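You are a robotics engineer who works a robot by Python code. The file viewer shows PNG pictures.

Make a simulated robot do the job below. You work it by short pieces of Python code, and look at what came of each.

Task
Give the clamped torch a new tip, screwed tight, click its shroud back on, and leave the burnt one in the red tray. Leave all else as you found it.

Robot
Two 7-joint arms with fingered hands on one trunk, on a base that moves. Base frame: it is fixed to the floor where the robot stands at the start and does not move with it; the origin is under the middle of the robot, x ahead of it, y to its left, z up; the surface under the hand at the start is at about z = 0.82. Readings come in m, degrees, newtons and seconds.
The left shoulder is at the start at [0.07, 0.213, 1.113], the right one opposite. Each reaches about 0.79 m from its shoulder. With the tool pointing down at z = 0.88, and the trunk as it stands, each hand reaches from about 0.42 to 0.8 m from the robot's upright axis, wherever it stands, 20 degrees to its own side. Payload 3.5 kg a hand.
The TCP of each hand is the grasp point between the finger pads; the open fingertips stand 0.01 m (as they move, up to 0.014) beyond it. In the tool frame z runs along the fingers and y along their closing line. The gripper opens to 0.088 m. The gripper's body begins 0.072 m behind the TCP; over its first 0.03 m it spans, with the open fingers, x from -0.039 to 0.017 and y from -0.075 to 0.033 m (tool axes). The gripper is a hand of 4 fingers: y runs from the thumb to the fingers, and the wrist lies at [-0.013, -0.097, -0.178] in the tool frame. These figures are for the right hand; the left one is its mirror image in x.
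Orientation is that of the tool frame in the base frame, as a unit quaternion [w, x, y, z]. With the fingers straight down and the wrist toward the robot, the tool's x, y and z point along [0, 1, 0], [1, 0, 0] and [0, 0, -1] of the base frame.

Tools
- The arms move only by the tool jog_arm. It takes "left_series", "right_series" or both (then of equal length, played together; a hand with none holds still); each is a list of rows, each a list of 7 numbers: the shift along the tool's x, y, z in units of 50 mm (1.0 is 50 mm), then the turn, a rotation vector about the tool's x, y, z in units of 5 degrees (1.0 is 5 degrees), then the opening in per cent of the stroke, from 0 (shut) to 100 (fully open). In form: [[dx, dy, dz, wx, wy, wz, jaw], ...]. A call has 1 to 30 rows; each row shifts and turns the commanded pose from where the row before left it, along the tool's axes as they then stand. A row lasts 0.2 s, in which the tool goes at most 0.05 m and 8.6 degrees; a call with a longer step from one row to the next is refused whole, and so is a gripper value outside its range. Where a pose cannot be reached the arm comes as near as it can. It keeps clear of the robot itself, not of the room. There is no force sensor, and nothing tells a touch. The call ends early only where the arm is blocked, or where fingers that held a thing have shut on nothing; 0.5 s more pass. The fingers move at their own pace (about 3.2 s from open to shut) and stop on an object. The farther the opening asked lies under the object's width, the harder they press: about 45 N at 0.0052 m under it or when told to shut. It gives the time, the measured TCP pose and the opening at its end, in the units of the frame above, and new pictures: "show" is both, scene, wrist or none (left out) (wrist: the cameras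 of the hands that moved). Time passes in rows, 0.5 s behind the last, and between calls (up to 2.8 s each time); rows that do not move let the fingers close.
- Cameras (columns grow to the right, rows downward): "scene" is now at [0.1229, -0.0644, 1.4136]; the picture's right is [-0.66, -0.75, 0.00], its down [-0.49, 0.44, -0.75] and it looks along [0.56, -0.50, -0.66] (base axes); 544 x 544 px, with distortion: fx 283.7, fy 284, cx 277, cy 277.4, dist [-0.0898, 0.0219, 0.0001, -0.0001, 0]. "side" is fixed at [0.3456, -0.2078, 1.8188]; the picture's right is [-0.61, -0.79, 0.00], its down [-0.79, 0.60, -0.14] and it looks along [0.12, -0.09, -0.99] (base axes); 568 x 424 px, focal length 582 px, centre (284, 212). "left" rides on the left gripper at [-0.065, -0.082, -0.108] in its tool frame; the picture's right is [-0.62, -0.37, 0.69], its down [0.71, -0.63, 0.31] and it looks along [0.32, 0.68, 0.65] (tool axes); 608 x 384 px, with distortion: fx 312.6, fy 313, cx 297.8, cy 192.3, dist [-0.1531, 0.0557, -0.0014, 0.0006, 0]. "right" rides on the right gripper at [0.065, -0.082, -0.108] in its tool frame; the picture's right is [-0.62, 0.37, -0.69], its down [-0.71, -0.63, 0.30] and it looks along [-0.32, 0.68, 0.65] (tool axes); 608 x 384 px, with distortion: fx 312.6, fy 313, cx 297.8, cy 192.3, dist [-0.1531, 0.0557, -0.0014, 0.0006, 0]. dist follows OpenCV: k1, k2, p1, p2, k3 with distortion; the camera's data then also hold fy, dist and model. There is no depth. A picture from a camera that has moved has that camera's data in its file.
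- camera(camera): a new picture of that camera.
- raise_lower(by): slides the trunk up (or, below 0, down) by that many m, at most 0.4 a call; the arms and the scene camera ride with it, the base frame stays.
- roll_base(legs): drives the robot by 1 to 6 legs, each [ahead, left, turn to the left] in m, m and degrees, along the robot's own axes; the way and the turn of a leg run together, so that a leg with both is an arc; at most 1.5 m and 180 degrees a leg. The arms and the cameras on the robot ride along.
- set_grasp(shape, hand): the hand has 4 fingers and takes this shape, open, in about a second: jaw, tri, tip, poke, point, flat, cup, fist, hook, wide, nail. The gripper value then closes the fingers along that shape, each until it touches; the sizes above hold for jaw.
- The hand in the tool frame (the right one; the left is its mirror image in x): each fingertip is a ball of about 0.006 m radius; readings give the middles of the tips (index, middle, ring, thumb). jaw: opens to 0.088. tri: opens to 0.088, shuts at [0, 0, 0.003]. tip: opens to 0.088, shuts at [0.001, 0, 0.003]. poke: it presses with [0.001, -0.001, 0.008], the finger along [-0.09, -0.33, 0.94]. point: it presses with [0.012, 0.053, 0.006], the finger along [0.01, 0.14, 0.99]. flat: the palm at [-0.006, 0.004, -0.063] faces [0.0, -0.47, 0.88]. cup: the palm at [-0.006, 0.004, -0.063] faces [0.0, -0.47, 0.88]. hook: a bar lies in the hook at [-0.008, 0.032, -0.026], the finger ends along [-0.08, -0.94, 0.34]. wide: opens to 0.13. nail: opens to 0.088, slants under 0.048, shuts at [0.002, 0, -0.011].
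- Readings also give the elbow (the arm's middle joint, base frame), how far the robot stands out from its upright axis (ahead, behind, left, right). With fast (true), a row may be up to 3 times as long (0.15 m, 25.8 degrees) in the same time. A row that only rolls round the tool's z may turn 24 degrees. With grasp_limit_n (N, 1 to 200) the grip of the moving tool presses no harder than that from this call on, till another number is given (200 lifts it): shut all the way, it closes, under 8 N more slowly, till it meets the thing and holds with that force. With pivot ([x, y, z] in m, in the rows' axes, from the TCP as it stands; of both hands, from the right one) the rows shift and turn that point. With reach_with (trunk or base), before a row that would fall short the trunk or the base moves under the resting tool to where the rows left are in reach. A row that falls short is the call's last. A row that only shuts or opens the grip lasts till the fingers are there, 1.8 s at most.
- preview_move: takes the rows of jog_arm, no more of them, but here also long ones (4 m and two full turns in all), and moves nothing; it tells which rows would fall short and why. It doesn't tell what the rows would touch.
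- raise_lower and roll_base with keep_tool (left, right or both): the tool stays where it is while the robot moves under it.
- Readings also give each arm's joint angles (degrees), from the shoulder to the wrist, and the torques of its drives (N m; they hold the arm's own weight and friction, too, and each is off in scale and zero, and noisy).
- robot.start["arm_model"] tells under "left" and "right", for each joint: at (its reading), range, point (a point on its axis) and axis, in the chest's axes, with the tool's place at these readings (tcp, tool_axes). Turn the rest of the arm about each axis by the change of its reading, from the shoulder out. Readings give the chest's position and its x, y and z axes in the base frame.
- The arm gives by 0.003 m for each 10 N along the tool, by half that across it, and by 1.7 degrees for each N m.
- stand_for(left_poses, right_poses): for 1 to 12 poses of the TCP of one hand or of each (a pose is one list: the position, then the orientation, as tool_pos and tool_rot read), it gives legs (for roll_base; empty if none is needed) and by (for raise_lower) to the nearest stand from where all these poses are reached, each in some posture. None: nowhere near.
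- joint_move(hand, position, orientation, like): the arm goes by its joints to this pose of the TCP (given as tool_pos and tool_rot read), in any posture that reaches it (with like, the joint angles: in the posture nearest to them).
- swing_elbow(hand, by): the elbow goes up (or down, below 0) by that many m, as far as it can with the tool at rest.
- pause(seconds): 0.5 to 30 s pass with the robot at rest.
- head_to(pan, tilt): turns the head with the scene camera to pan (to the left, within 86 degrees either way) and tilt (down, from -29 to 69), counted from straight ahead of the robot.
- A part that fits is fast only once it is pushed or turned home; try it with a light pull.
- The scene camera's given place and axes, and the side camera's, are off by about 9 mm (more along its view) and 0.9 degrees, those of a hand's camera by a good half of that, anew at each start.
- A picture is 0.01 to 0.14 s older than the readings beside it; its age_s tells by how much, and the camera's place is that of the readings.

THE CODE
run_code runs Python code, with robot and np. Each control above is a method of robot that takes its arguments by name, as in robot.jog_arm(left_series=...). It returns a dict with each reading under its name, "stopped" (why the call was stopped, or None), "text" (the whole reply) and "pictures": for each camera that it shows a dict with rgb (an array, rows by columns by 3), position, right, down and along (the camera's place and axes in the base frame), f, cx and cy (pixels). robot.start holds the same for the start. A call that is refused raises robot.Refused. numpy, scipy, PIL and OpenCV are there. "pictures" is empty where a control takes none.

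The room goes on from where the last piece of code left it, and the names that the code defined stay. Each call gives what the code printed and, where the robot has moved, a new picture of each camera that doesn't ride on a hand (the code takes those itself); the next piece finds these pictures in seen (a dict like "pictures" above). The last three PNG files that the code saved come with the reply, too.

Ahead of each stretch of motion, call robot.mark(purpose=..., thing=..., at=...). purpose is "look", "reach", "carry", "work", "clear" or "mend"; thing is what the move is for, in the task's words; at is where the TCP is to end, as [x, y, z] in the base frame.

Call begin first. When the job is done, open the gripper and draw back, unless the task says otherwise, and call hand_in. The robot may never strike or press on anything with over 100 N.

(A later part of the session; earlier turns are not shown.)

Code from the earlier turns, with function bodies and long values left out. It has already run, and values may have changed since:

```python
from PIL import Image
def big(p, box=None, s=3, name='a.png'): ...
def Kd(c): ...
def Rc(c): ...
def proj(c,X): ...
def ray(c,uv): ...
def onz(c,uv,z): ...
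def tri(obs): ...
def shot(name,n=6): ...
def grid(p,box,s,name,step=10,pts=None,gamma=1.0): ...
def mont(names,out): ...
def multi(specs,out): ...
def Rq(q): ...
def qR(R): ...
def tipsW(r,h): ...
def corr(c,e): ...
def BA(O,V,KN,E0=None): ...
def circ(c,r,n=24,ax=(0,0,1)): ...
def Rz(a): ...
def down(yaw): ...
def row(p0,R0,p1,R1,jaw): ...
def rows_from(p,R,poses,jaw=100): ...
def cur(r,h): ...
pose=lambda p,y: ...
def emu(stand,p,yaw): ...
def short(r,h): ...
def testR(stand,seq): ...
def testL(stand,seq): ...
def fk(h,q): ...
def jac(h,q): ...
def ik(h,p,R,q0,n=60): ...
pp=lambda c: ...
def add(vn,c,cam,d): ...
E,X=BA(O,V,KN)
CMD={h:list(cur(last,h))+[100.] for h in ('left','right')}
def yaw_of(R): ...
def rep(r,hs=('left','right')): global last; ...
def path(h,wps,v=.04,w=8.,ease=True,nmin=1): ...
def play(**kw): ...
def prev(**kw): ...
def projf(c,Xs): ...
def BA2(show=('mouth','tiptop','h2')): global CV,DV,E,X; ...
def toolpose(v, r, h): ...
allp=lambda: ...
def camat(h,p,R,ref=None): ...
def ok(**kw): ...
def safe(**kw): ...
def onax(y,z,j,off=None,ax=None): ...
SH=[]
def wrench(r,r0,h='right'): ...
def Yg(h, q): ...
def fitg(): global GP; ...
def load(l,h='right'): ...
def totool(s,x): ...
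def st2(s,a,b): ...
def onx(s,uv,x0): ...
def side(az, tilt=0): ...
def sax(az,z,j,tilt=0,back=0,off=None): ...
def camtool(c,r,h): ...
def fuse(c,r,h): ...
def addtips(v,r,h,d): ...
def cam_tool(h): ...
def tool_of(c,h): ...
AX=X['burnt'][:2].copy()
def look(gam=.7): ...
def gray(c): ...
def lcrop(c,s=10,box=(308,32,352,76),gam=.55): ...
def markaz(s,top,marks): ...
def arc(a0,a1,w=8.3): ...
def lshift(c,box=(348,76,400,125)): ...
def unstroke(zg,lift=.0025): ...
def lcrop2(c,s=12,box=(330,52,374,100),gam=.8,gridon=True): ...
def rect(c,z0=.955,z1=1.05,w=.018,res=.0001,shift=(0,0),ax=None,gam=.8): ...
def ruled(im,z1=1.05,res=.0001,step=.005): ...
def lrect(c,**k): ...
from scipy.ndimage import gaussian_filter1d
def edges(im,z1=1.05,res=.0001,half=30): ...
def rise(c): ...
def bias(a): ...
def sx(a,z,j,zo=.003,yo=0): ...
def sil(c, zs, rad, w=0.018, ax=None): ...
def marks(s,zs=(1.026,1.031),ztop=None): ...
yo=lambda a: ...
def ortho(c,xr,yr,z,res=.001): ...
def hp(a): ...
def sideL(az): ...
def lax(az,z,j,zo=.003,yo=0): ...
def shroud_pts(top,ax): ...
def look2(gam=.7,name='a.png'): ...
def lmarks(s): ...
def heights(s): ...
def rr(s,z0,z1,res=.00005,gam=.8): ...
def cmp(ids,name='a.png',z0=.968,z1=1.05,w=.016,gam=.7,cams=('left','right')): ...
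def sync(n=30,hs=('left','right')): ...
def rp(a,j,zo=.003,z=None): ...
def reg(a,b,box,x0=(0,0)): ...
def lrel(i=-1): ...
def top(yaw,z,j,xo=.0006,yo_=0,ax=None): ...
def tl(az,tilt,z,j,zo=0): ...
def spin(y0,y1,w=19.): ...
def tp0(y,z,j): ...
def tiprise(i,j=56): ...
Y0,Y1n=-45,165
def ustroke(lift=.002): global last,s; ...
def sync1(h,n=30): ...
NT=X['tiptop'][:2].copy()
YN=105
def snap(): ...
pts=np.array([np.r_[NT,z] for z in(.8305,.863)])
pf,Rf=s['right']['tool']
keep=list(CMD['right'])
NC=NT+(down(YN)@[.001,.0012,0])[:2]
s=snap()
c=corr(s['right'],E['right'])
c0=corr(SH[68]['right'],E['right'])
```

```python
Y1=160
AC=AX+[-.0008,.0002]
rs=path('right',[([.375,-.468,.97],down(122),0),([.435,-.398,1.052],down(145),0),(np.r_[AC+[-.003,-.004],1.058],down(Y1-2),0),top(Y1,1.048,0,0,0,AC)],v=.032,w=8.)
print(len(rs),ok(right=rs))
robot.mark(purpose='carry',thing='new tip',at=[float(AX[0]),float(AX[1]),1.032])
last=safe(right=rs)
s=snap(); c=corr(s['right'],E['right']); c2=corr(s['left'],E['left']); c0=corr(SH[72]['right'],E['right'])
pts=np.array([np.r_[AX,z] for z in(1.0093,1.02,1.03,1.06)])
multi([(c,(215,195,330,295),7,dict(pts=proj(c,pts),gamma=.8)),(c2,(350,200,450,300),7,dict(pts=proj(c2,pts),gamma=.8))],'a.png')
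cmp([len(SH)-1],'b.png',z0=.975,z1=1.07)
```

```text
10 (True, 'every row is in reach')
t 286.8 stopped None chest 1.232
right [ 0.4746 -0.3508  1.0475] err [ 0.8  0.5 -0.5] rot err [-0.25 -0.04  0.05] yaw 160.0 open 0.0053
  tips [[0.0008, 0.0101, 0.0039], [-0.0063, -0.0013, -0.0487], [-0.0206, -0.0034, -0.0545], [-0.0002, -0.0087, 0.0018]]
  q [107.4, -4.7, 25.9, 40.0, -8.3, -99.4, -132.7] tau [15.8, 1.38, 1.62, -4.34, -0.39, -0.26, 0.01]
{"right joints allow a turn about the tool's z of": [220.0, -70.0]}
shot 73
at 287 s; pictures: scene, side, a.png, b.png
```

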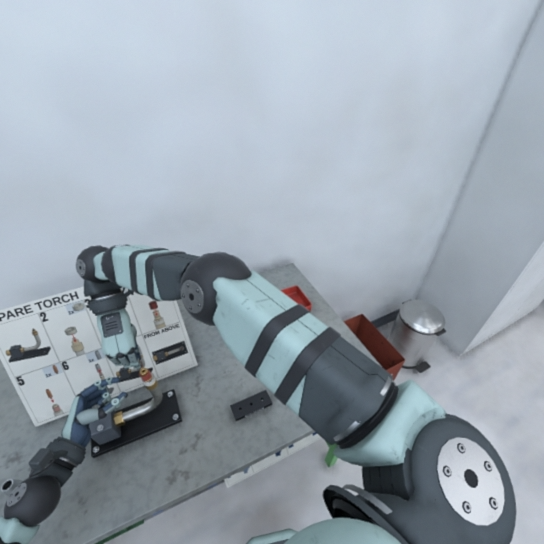

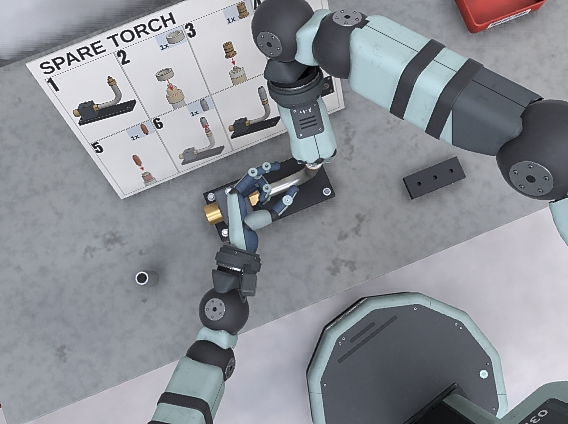

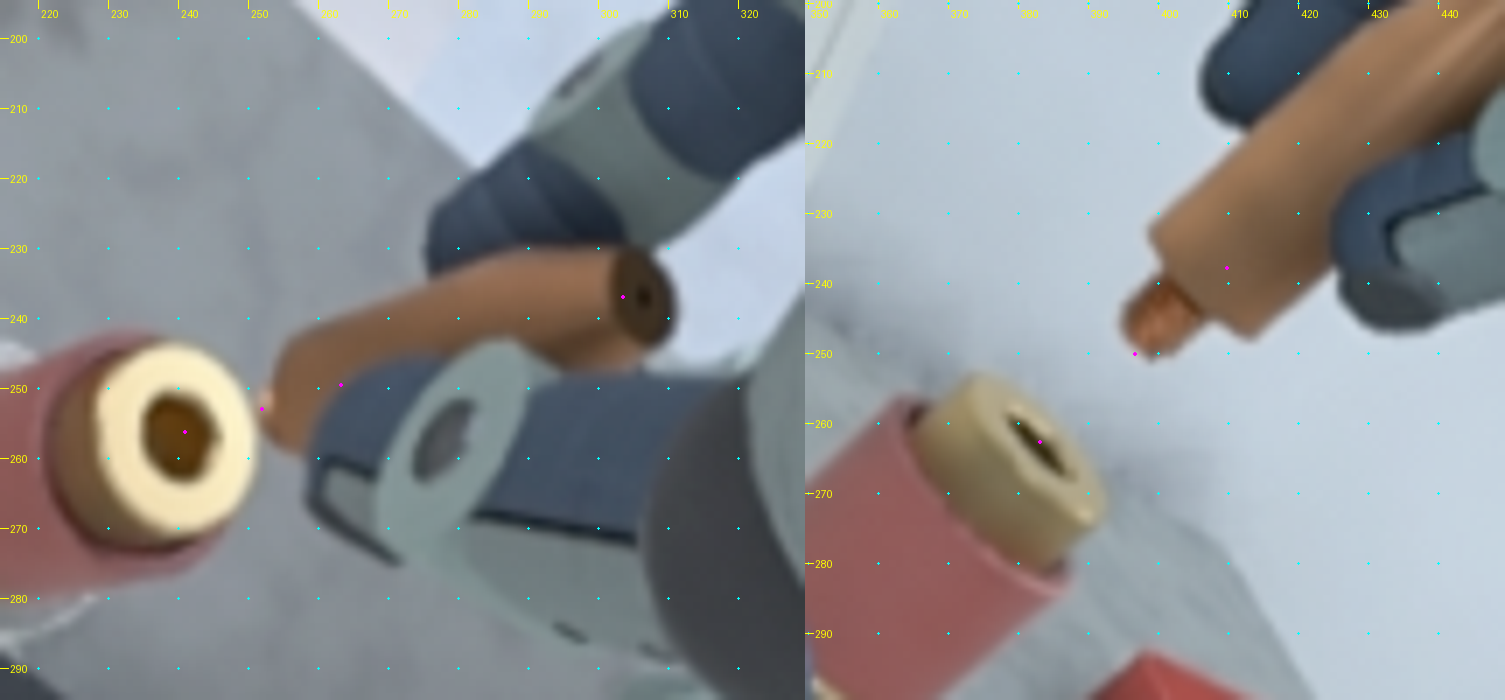

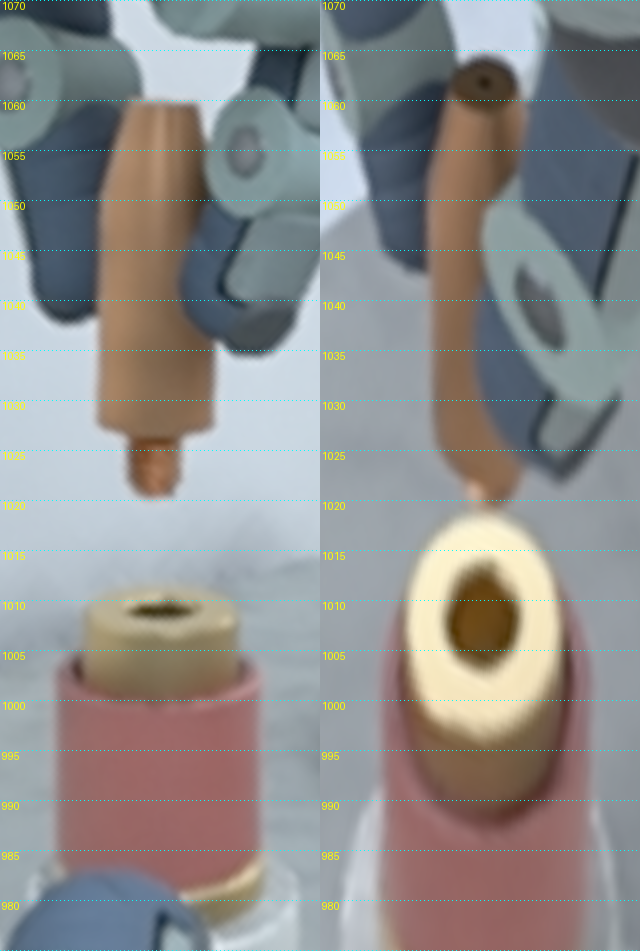

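```python
AC=AC+[-.0007,-.0003]
robot.mark(purpose='carry',thing='new tip',at=[float(AC[0]),float(AC[1]),1.033])
last=safe(right=[top(Y1,z,0,0,0,AC) for z in(1.045,1.041,1.0385,1.0375)])
s=snap(); cmp([len(SH)-2,len(SH)-1],'b.png',z0=.975,z1=1.07); print(load(last))
```

```text
t 287.8 stopped None chest 1.232
right [ 0.4753 -0.3503  1.0359] err [ 2.2  1.3 -1.6] rot err [-0.09 -0.07  0.05] yaw 160.0 open 0.0053
  tips [[0.0008, 0.0101, 0.0039], [-0.0063, -0.0013, -0.0487], [-0.0206, -0.0034, -0.0545], [-0.0002, -0.0087, 0.0018]]
  q [106.3, -4.8, 25.3, 39.9, -8.7, -98.4, -132.9] tau [15.41, 0.43, 1.71, -4.79, -0.24, -0.42, -0.02]
{"right joints allow a turn about the tool's z of": [220.0, -70.0]}
shot 74
F tool [0.8 0.4 0.5] world [-0.7 -0.6 -0.5] Tz(ccw) 0.032 +-0.038
at 288 s; pictures: scene, side, b.png
```

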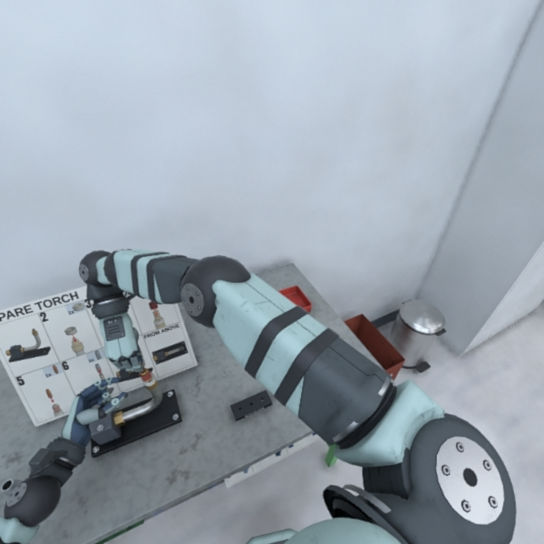

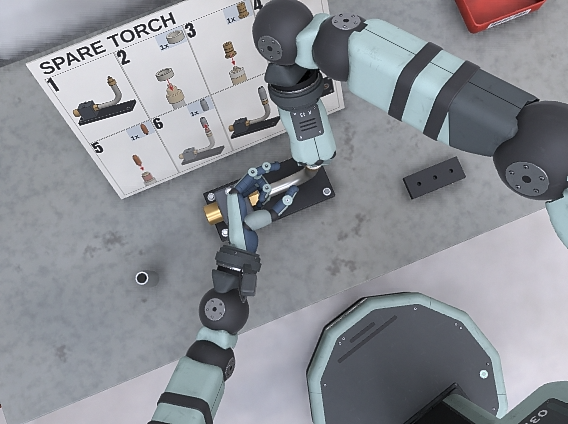

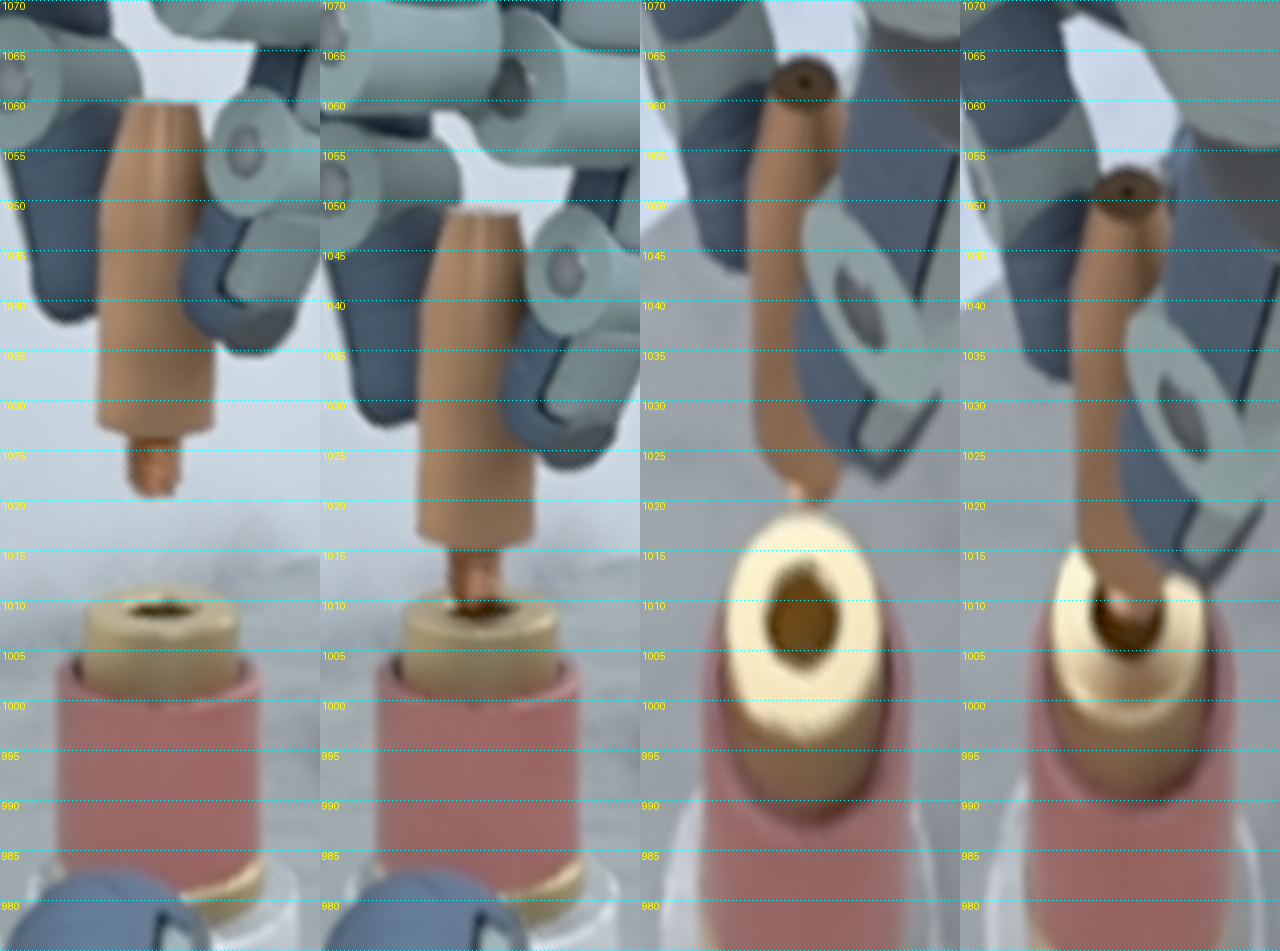

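```python
c=corr(fuse(shot('right',10),last,'right'),E['right']); c2=corr(fuse(shot('left',10),last,'left'),E['left'])
a=ruled(rect(c,z0=.995,z1=1.022,w=.011,res=.00003,gam=.7),1.022,.00003,.001); b=ruled(rect(c2,z0=.995,z1=1.022,w=.011,res=.00003,gam=.9),1.022,.00003,.001)
Image.fromarray(np.hstack([a,b])).save('a.png')
print(c['position'],c2['position'])
```

```text
[ 0.5343583  -0.43937735  1.14638165] [ 0.39927232 -0.19350034  1.06308412]
at 288 s; pictures: a.png
```

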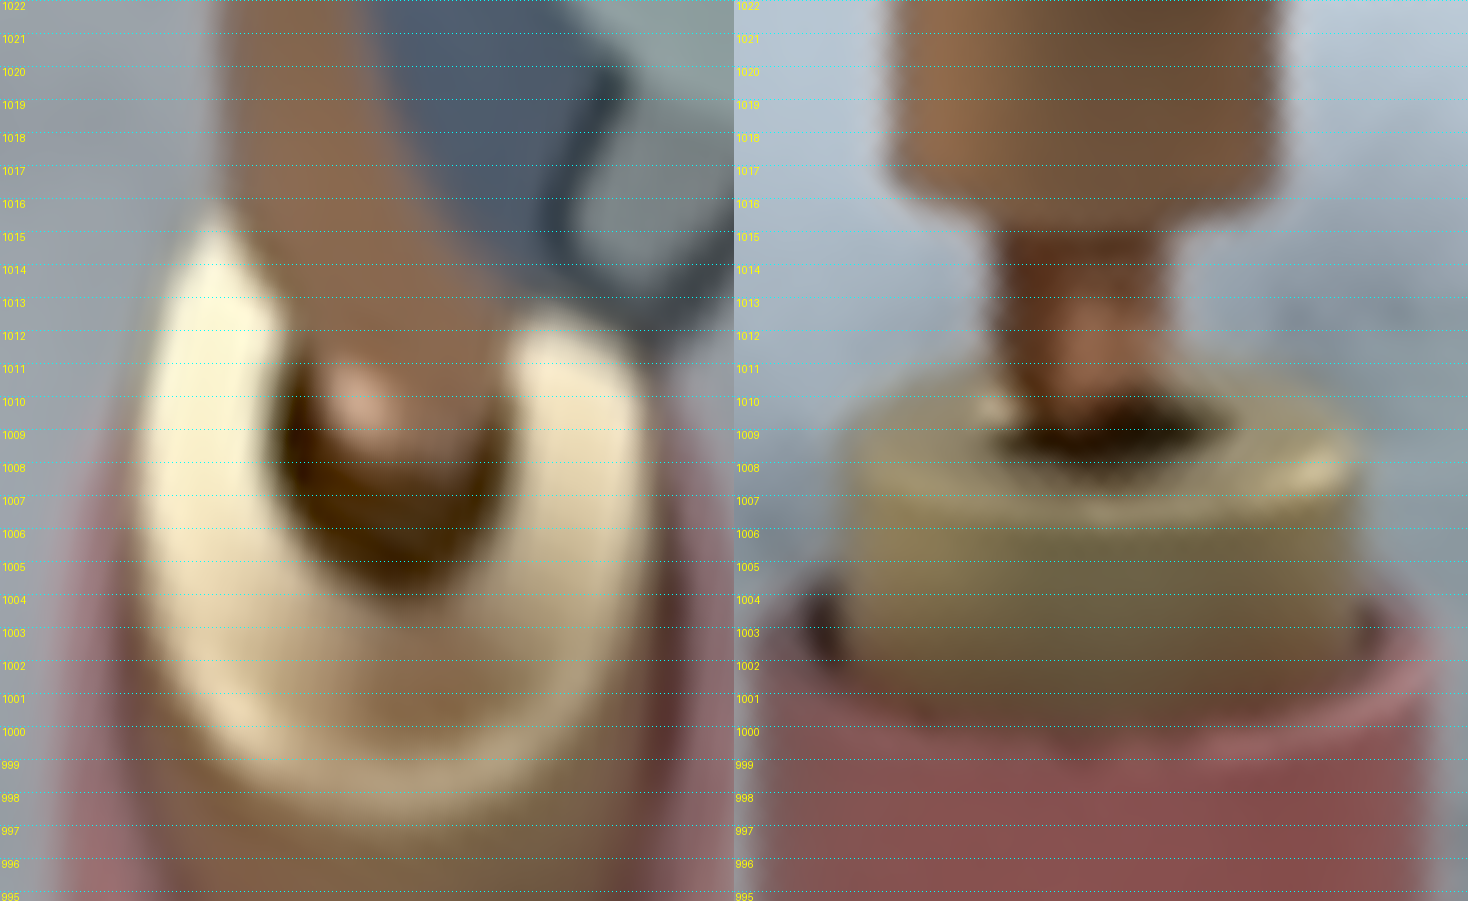

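```python
AC=AC+[-.0003,-.0008]
robot.mark(purpose='carry',thing='new tip',at=[float(AC[0]),float(AC[1]),1.033])
last=safe(right=[top(Y1,z,0,0,0,AC) for z in(1.037,1.0358,1.0344,1.033)])
s=snap(); cmp([len(SH)-2,len(SH)-1],'b.png',z0=.975,z1=1.06); print(load(last))
```

```text
t 288.8 stopped None chest 1.232
right [ 0.4741 -0.352   1.0327] err [ 1.3  0.4 -0.3] rot err [-0.25 -0.04  0.05] yaw 160.0 open 0.0049
  tips [[0.0009, 0.0092, 0.0042], [-0.0063, -0.0013, -0.0487], [-0.0206, -0.0034, -0.0545], [-0.0004, -0.0095, 0.0032]]
  q [106.0, -4.7, 25.0, 40.1, -9.0, -98.0, -132.9] tau [14.32, 0.06, 1.55, -4.39, -0.37, -0.22, -0.03]
{"right joints allow a turn about the tool's z of": [220.0, -80.0]}
shot 75
F tool [0.2 0.8 2.7] world [-0.8  0.1 -2.8] Tz(ccw) 0.046 +-0.038
at 289 s; pictures: scene, side, b.png
```

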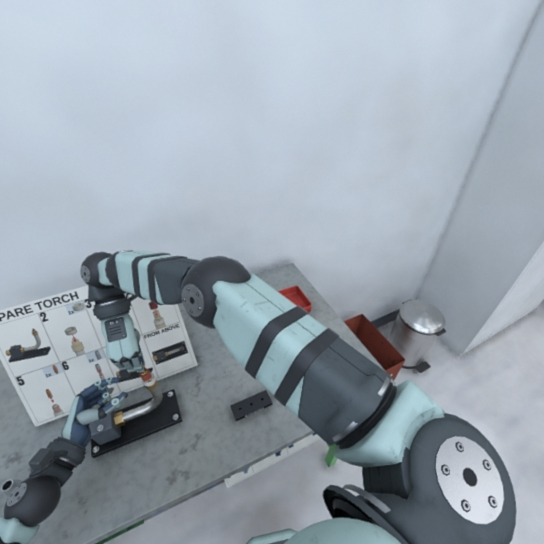

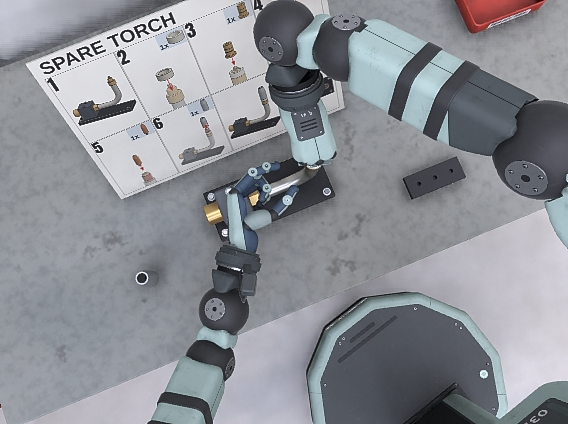

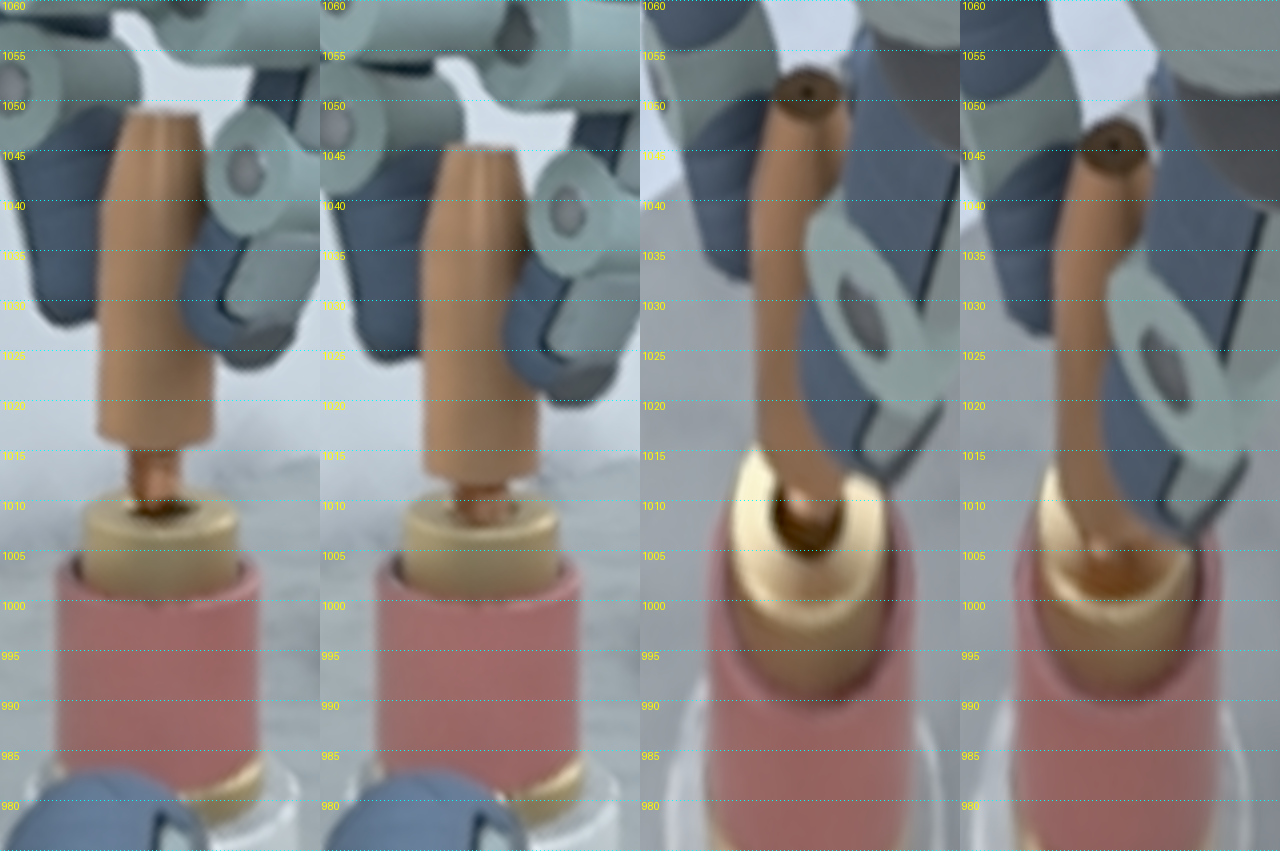

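```python
sync1('right',80)
p0_=CMD['right'][0].copy(); print(np.round((p0_[:2]-AX)*1000,2),p0_[2])
AC=AX+[-.0005,-.0003]
robot.mark(purpose='work',thing='new tip',at=[float(AC[0]),float(AC[1]),float(p0_[2])])
ys=arc(160,85,8.3)
rs=[top(y,p0_[2]-.0002*(160-y)/75,0,0,0,p0_[:2]+(AC-p0_[:2])*(160-y)/75) for y in ys]
last=safe(right=rs,grasp_limit_n=9)
def gap(i):
    im=rect(corr(SH[i]['left'],E['left']),z0=.975,z1=1.06,w=.016,gam=1).astype(float); a=rect(corr(SH[75]['left'],E['left']),z0=.975,z1=1.06,w=.016,gam=1).astype(float)
    d=reg(a,im,(45,545,275,700)); z=1060-np.arange(len(im))*.1
    pr_=im[:,int(145+d[0]):int(175+d[0])].mean(1); g=gaussian_filter1d(pr_[:,0]-pr_[:,2],2,order=1); k=(z>1038)&(z<1049); w=np.clip(g[k]-.5*g[k].max(),0,None)
    return round(float((w*z[k]).sum()/w.sum()+d[1]*.1),2)
s=snap(); n=len(SH); cmp([n-2,n-1],'b.png',z0=.975,z1=1.06); print(load(last),gap(n-2),gap(n-1))
```

```text
right 51 cmd-meas mm [-0.66 -0.5  -0.5 ] deg [ 0.17  0.07 -0.07] vs believed [ 0.63 -0.13 -0.8 ]
[-1.17 -1.03] 1.032197566266258
t 291.4 stopped None chest 1.2323
right [ 0.4727 -0.3527  1.0323] err [-1.4 -0.9  0.3] rot err [ 0.11 -0.    0.07] yaw 85.1 open 0.0045
  tips [[0.0009, 0.0092, 0.0042], [-0.0063, -0.0013, -0.0487], [-0.0206, -0.0034, -0.0545], [-0.0004, -0.0108, 0.0023]]
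  q [117.9, 23.5, 46.4, 86.2, 17.2, -36.2, -91.7] tau [13.72, -0.19, 4.52, -2.29, -0.37, -0.28, 0.06]
{"right joints allow a turn about the tool's z of": [150.0, -150.0]}
shot 76
F tool [ 1.6 -2.3 -0.1] world [-1.8 -2.2  0.1] Tz(ccw) -0.044 +-0.038 1045.21 1041.3
at 291 s; pictures: scene, side, b.png
```

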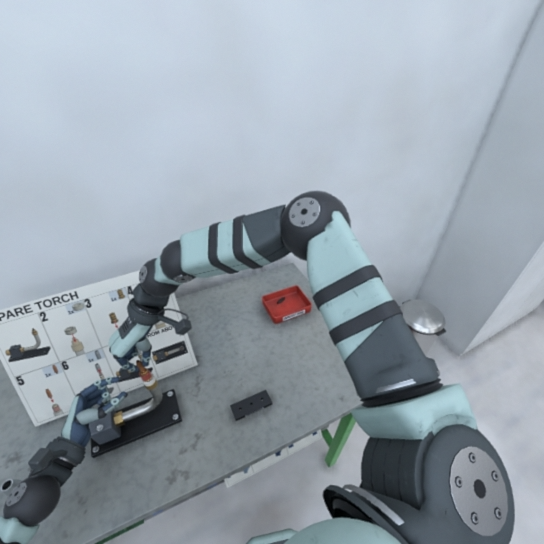

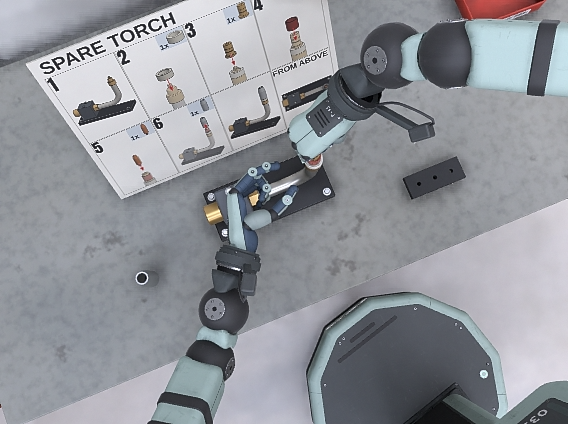

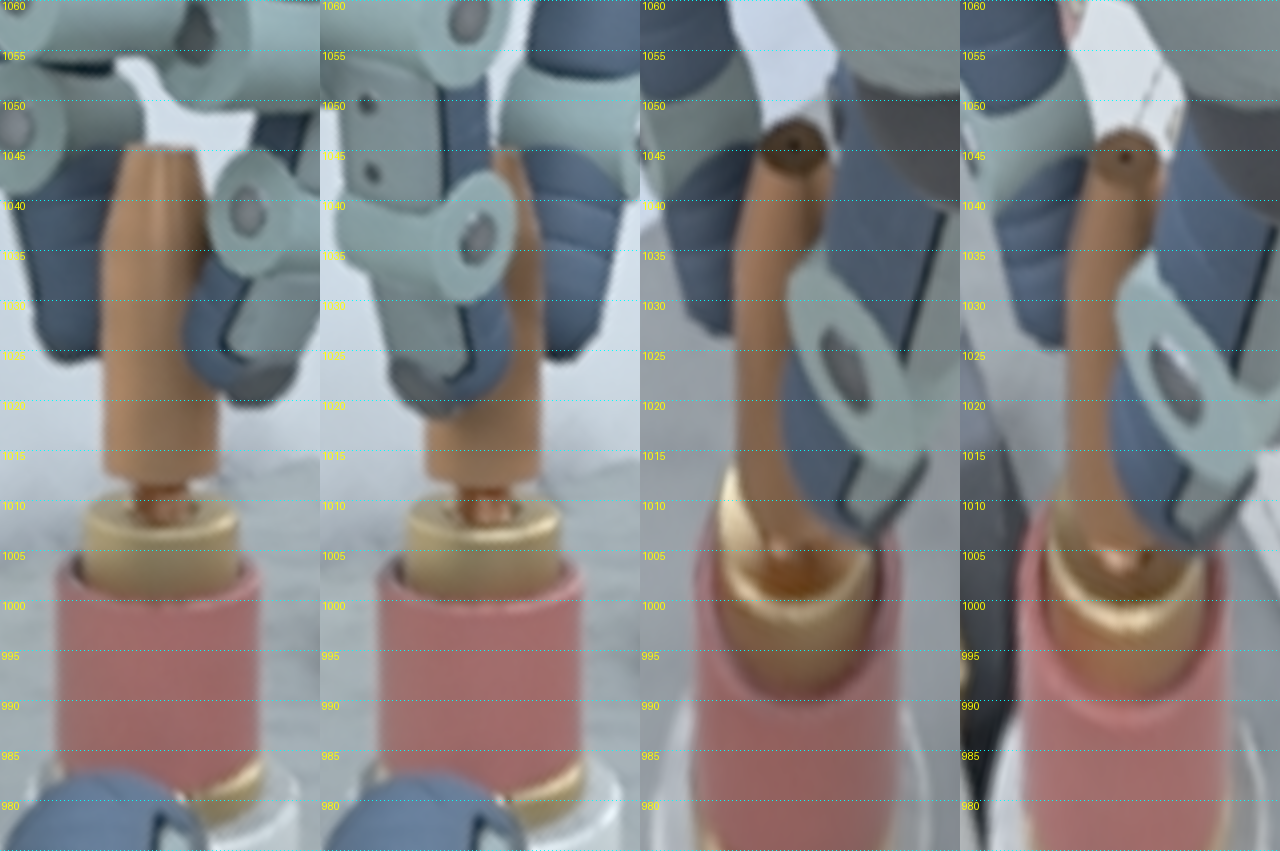

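```python
ZT=1.0316
robot.mark(purpose='work',thing='new tip',at=[float(AX[0]),float(AX[1]),ZT])
last=safe(right=[tp0(80,ZT,0)]+[tp0(y,ZT,0) for y in spin(80,Y0)[1:]],grasp_limit_n=10)
def gap(i):
    im=rect(corr(SH[i]['left'],E['left']),z0=.975,z1=1.06,w=.016,gam=1).astype(float); a=rect(corr(SH[75]['left'],E['left']),z0=.975,z1=1.06,w=.016,gam=1).astype(float)
    d=reg(a,im,(45,545,275,700)); z=1060-np.arange(len(im))*.1; o=[]
    for u in (135,150,165,180):
        pr_=im[:,int(u-5+d[0]):int(u+5+d[0])].mean(1); g=gaussian_filter1d(pr_[:,0]-pr_[:,2],2,order=1); k=(z>1038)&(z<1049); w=np.clip(g[k]-.5*g[k].max(),0,None)
        o.append(round(float((w*z[k]).sum()/w.sum()+d[1]*.1),2))
    return o
s=snap(); n=len(SH); cmp([75,n-1],'b.png',z0=.975,z1=1.06); print(load(last),gap(75),gap(n-1))
```

```text
t 293.5 stopped None chest 1.2332
right [ 0.4752 -0.3511  1.0326] err [0.6 0.4 1. ] rot err [0.11 0.04 0.03] yaw -45.0 open 0.0046
  tips [[0.0024, 0.0097, 0.0043], [-0.0063, -0.0013, -0.0487], [-0.0206, -0.0034, -0.0545], [0.0013, -0.0092, 0.0031]]
  q [124.7, -11.8, 46.9, 86.1, 71.2, -12.0, 42.9] tau [11.26, 3.29, 1.92, -3.24, 0.71, -0.01, -0.01]
{"right joints allow a turn about the tool's z of": [20.0, -280.0]}
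shot 77
F tool [-1.4  0.1  1.7] world [-0.9 -1.  -1.7] Tz(ccw) -0.056 +-0.039 [1045.3, 1045.23, 1045.2, 1045.21] [1044.19, 1044.88, 1042.87, 1043.26]
at 294 s; pictures: scene, side, b.png
```

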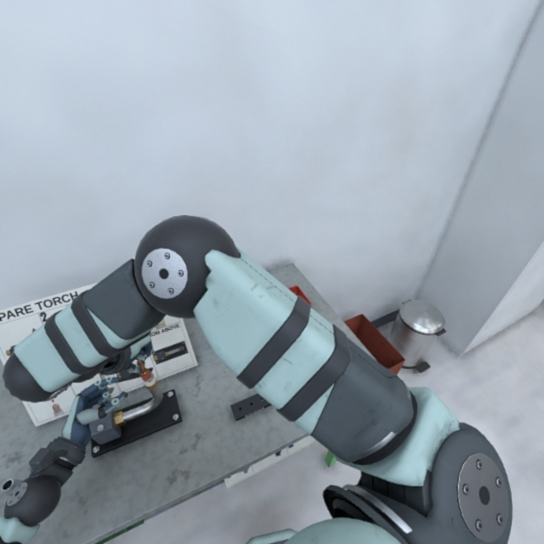

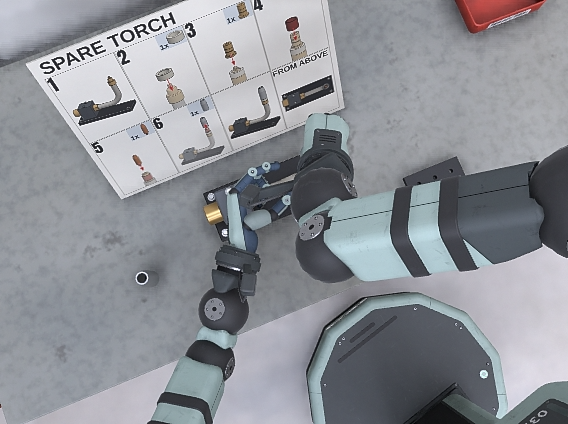

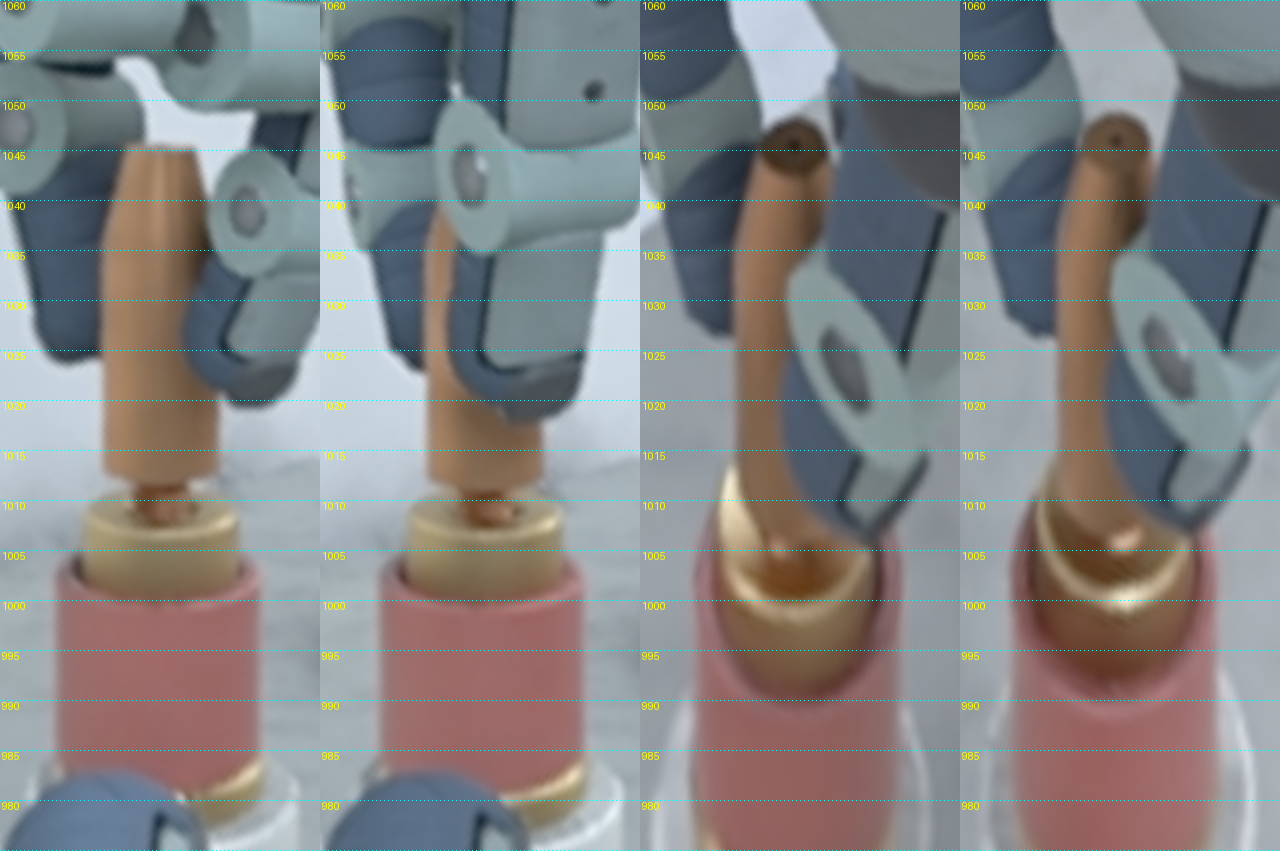

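```python
def lr(cam): return rect(corr(cam,E['left']),z0=.975,z1=1.06,w=.016,gam=1).astype(float)
REF75=lr(SH[75]['left'])
def topz(cam):
    im=lr(cam); d=reg(REF75,im,(45,545,275,700)); z=1060-np.arange(len(im))*.1
    pr_=im[:,int(145+d[0]):int(175+d[0])].mean(1); g=gaussian_filter1d(pr_[:,0]-pr_[:,2],2,order=1); k=(z>1038)&(z<1049); w=np.clip(g[k]-.5*g[k].max(),0,None)
    return round(float((w*z[k]).sum()/w.sum()+d[1]*.1),2)
TZ=[topz(SH[75]['left'])]
Y1=165
def cstroke():
    global last,ZT
    robot.mark(purpose='work',thing='new tip',at=[float(AX[0]),float(AX[1]),ZT-.0006])
    z0_=CMD['right'][0][2]
    last=safe(right=[tp0(Y0,z0_,24)]+[tp0(y,z0_,24) for y in spin(Y0,Y1,23)])
    TZ.append(topz(fuse(shot('left',4),last,'left'))); print('top',TZ)
    if not(.3<TZ[-2]-TZ[-1]<.9): return False
    ZT-=.00058
    last=safe(right=[tp0(Y1,z0_,0),tp0(Y1-4,ZT,0)]+[tp0(y,ZT,0) for y in spin(Y1-4,Y0)[1:]])
    return last['stopped'] is None
for k_ in range(2):
    if not cstroke(): break
s=snap(); n=len(SH); cmp([77,n-1],'b.png',z0=.975,z1=1.06); print(load(last))
```

```text
t 298.3 stopped None chest 1.2332
right [ 0.4762 -0.3511  1.0305] err [ 1.6  0.4 -1.1] rot err [0.13 0.39 0.05] yaw 165.0 open 0.0196
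  tips [[0.0003, 0.0163, 0.0036], [-0.007, -0.0035, -0.0388], [-0.0208, -0.0059, -0.0469], [-0.0003, -0.0174, 0.0027]]
  q [100.7, -5.4, 26.4, 31.3, -23.3, -104.8, -123.1] tau [16.04, 0.98, 1.88, -4.29, -0.39, -0.27, 0.04]
{"right joints allow a turn about the tool's z of": [230.0, -70.0]}
top [1045.21, 1044.74]
t 303.2 stopped None chest 1.2307
right [ 0.4726 -0.3516  1.0306] err [-2.  -0.1 -0.4] rot err [-0.03  0.36 -0.08] yaw -45.1 open 0.0078
  tips [[0.0011, 0.0097, 0.0031], [-0.0071, -0.0022, -0.0478], [-0.0209, -0.0048, -0.0535], [0.0008, -0.0107, 0.0025]]
  q [125.1, -12.3, 46.0, 85.9, 70.3, -13.0, 42.9] tau [12.19, 3.15, 2.29, -4.12, 0.31, 0.42, -0.02]
{"right joints allow a turn about the tool's z of": [20.0, -280.0]}
t 307.9 stopped None chest 1.2318
right [ 0.4728 -0.3512  1.0303] err [-1.8  0.3 -0.7] rot err [0.09 0.07 0.05] yaw 165.0 open 0.0193
  tips [[0.0005, 0.0168, 0.0043], [-0.0073, -0.0026, -0.0393], [-0.0209, -0.0061, -0.0473], [-0.0001, -0.0166, 0.0036]]
  q [101.0, -5.0, 26.4, 32.2, -24.8, -104.2, -121.6] tau [15.78, 0.85, 1.53, -4.58, -0.36, -0.24, 0.02]
{"right joints allow a turn about the tool's z of": [230.0, -70.0]}
top [1045.21, 1044.74, 1044.13]
t 312.8 stopped None chest 1.2313
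right [ 0.473  -0.3512  1.0315] err [-1.6  0.3  1.1] rot err [-0.06 -0.15 -0.08] yaw -45.1 open 0.0054
  tips [[0.0013, 0.0087, 0.0038], [-0.0074, -0.0027, -0.0496], [-0.0202, -0.0032, -0.0552], [0.0031, -0.0088, 0.0035]]
  q [125.6, -12.9, 45.1, 86.4, 69.2, -13.1, 44.0] tau [12.27, 3.0, 2.52, -4.35, 0.16, 0.61, 0.02]
{"right joints allow a turn about the tool's z of": [20.0, -280.0]}
shot 78
F tool [ 2.  -0.   0.2] world [ 1.4  1.5 -0.2] Tz(ccw) 0.047 +-0.039
at 313 s; pictures: scene, side, b.png
```

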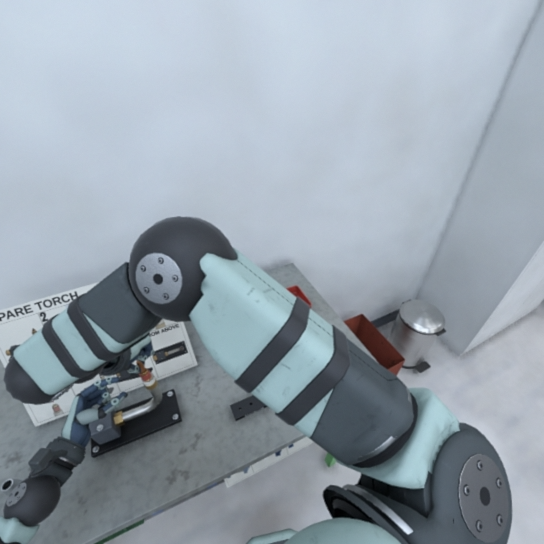

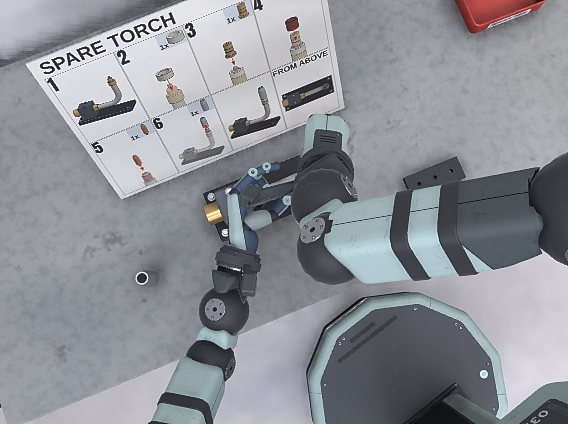

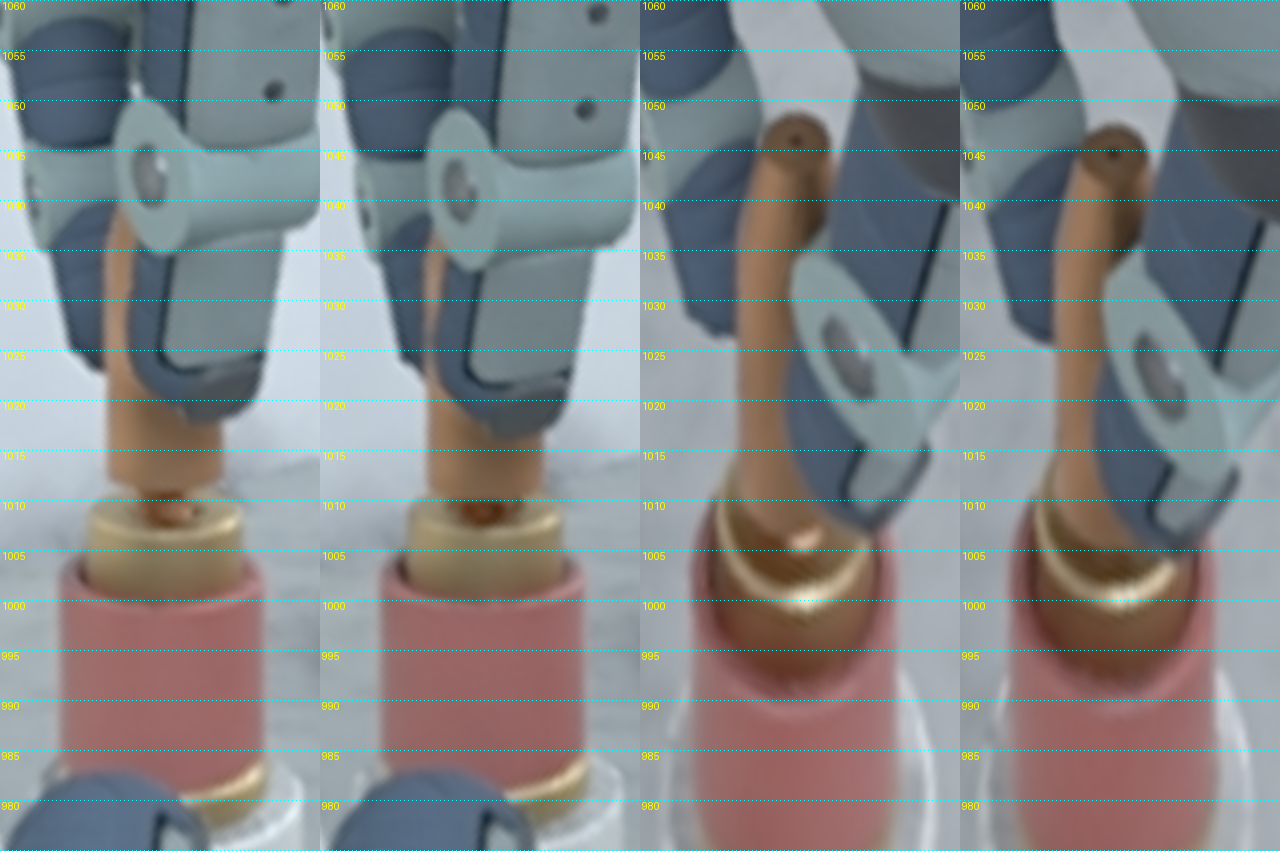

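```python
for k_ in range(3):
    if not cstroke(): break
s=snap(); n=len(SH); cmp([78,n-1],'b.png',z0=.975,z1=1.06); print(load(last))
```

```text
t 316.9 stopped None chest 1.2334
right [ 0.4743 -0.3501  1.0299] err [-0.3  1.4 -0.5] rot err [ 0.14 -0.18  0.3 ] yaw 165.3 open 0.0182
  tips [[0.0002, 0.0175, 0.0038], [-0.0071, -0.0028, -0.04], [-0.0212, -0.0058, -0.0461], [-0.0001, -0.0169, 0.0039]]
  q [101.4, -5.3, 25.6, 32.7, -23.1, -103.6, -123.8] tau [15.16, 0.23, 2.01, -4.71, -0.28, -0.34, 0.0]
{"right joints allow a turn about the tool's z of": [230.0, -70.0]}
top [1045.21, 1044.74, 1044.13, 1043.61]
t 320.7 stopped None chest 1.2331
right [ 0.4724 -0.3534  1.031 ] err [-2.2 -1.9  1.1] rot err [ 0.15 -0.06  0.03] yaw -45.0 open 0.0028
  tips [[0.0035, 0.0086, 0.0033], [-0.0065, -0.0017, -0.0492], [-0.0208, -0.0026, -0.0549], [0.0006, -0.0104, 0.003]]
  q [125.6, -12.4, 45.2, 87.0, 69.1, -12.8, 44.0] tau [12.7, 3.23, 2.69, -4.59, 0.11, 0.75, 0.15]
{"right joints allow a turn about the tool's z of": [20.0, -280.0]}
t 325.4 stopped None chest 1.2318
right [ 0.4749 -0.3518  1.0303] err [ 0.3 -0.3  0.4] rot err [ 0.16 -0.02 -0.11] yaw 164.9 open 0.0182
  tips [[0.0004, 0.017, 0.0042], [-0.0064, -0.003, -0.039], [-0.0209, -0.0055, -0.0472], [-0.001, -0.0173, 0.003]]
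  q [101.3, -5.2, 25.9, 32.7, -22.9, -103.7, -123.4] tau [15.71, 0.81, 1.64, -4.25, -0.38, -0.23, 0.05]
{"right joints allow a turn about the tool's z of": [230.0, -70.0]}
top [1045.21, 1044.74, 1044.13, 1043.61, 1043.03]
t 329.2 stopped None chest 1.2322
right [ 0.4721 -0.3538  1.0284] err [-2.5 -2.3 -0.9] rot err [0.17 0.19 0.03] yaw -45.0 open 0.005
  tips [[0.002, 0.01, 0.0041], [-0.0067, -0.0016, -0.0495], [-0.0212, -0.0038, -0.0555], [0.003, -0.0094, 0.003]]
  q [125.7, -12.7, 44.8, 87.3, 68.6, -13.0, 44.3] tau [12.42, 3.53, 2.48, -3.96, 0.3, 0.44, 0.08]
{"right joints allow a turn about the tool's z of": [20.0, -280.0]}
t 333.4 stopped None chest 1.2312
right [ 0.4744 -0.3507  1.0288] err [-0.2  0.8 -0.5] rot err [0.11 0.23 0.14] yaw 165.1 open 0.0194
  tips [[0.0006, 0.0172, 0.0042], [-0.0074, -0.0043, -0.0403], [-0.0212, -0.0056, -0.0466], [0.001, -0.0175, 0.0027]]
  q [100.3, -5.2, 26.7, 31.1, -25.4, -104.9, -121.2] tau [15.91, 0.7, 1.55, -4.3, -0.39, -0.2, 0.03]
{"right joints allow a turn about the tool's z of": [220.0, -70.0]}
top [1045.21, 1044.74, 1044.13, 1043.61, 1043.03, 1042.44]
t 337.4 stopped None chest 1.2319
right [ 0.4743 -0.3526  1.0284] err [-0.3 -1.1 -0.3] rot err [ 0.15 -0.06 -0.08] yaw -45.1 open 0.0061
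  tips [[0.001, 0.0096, 0.004], [-0.0067, -0.0006, -0.0501], [-0.0204, -0.0047, -0.0545], [0.002, -0.0097, 0.0012]]
  q [125.7, -12.8, 44.6, 87.1, 68.5, -13.2, 44.6] tau [12.55, 3.08, 2.52, -3.79, 0.47, 0.35, -0.03]
{"right joints allow a turn about the tool's z of": [20.0, -280.0]}
shot 79
F tool [ 0.2 -0.9 -1.2] world [-0.5  0.8  1.2] Tz(ccw) 0.047 +-0.039
at 337 s; pictures: scene, side, b.png
```

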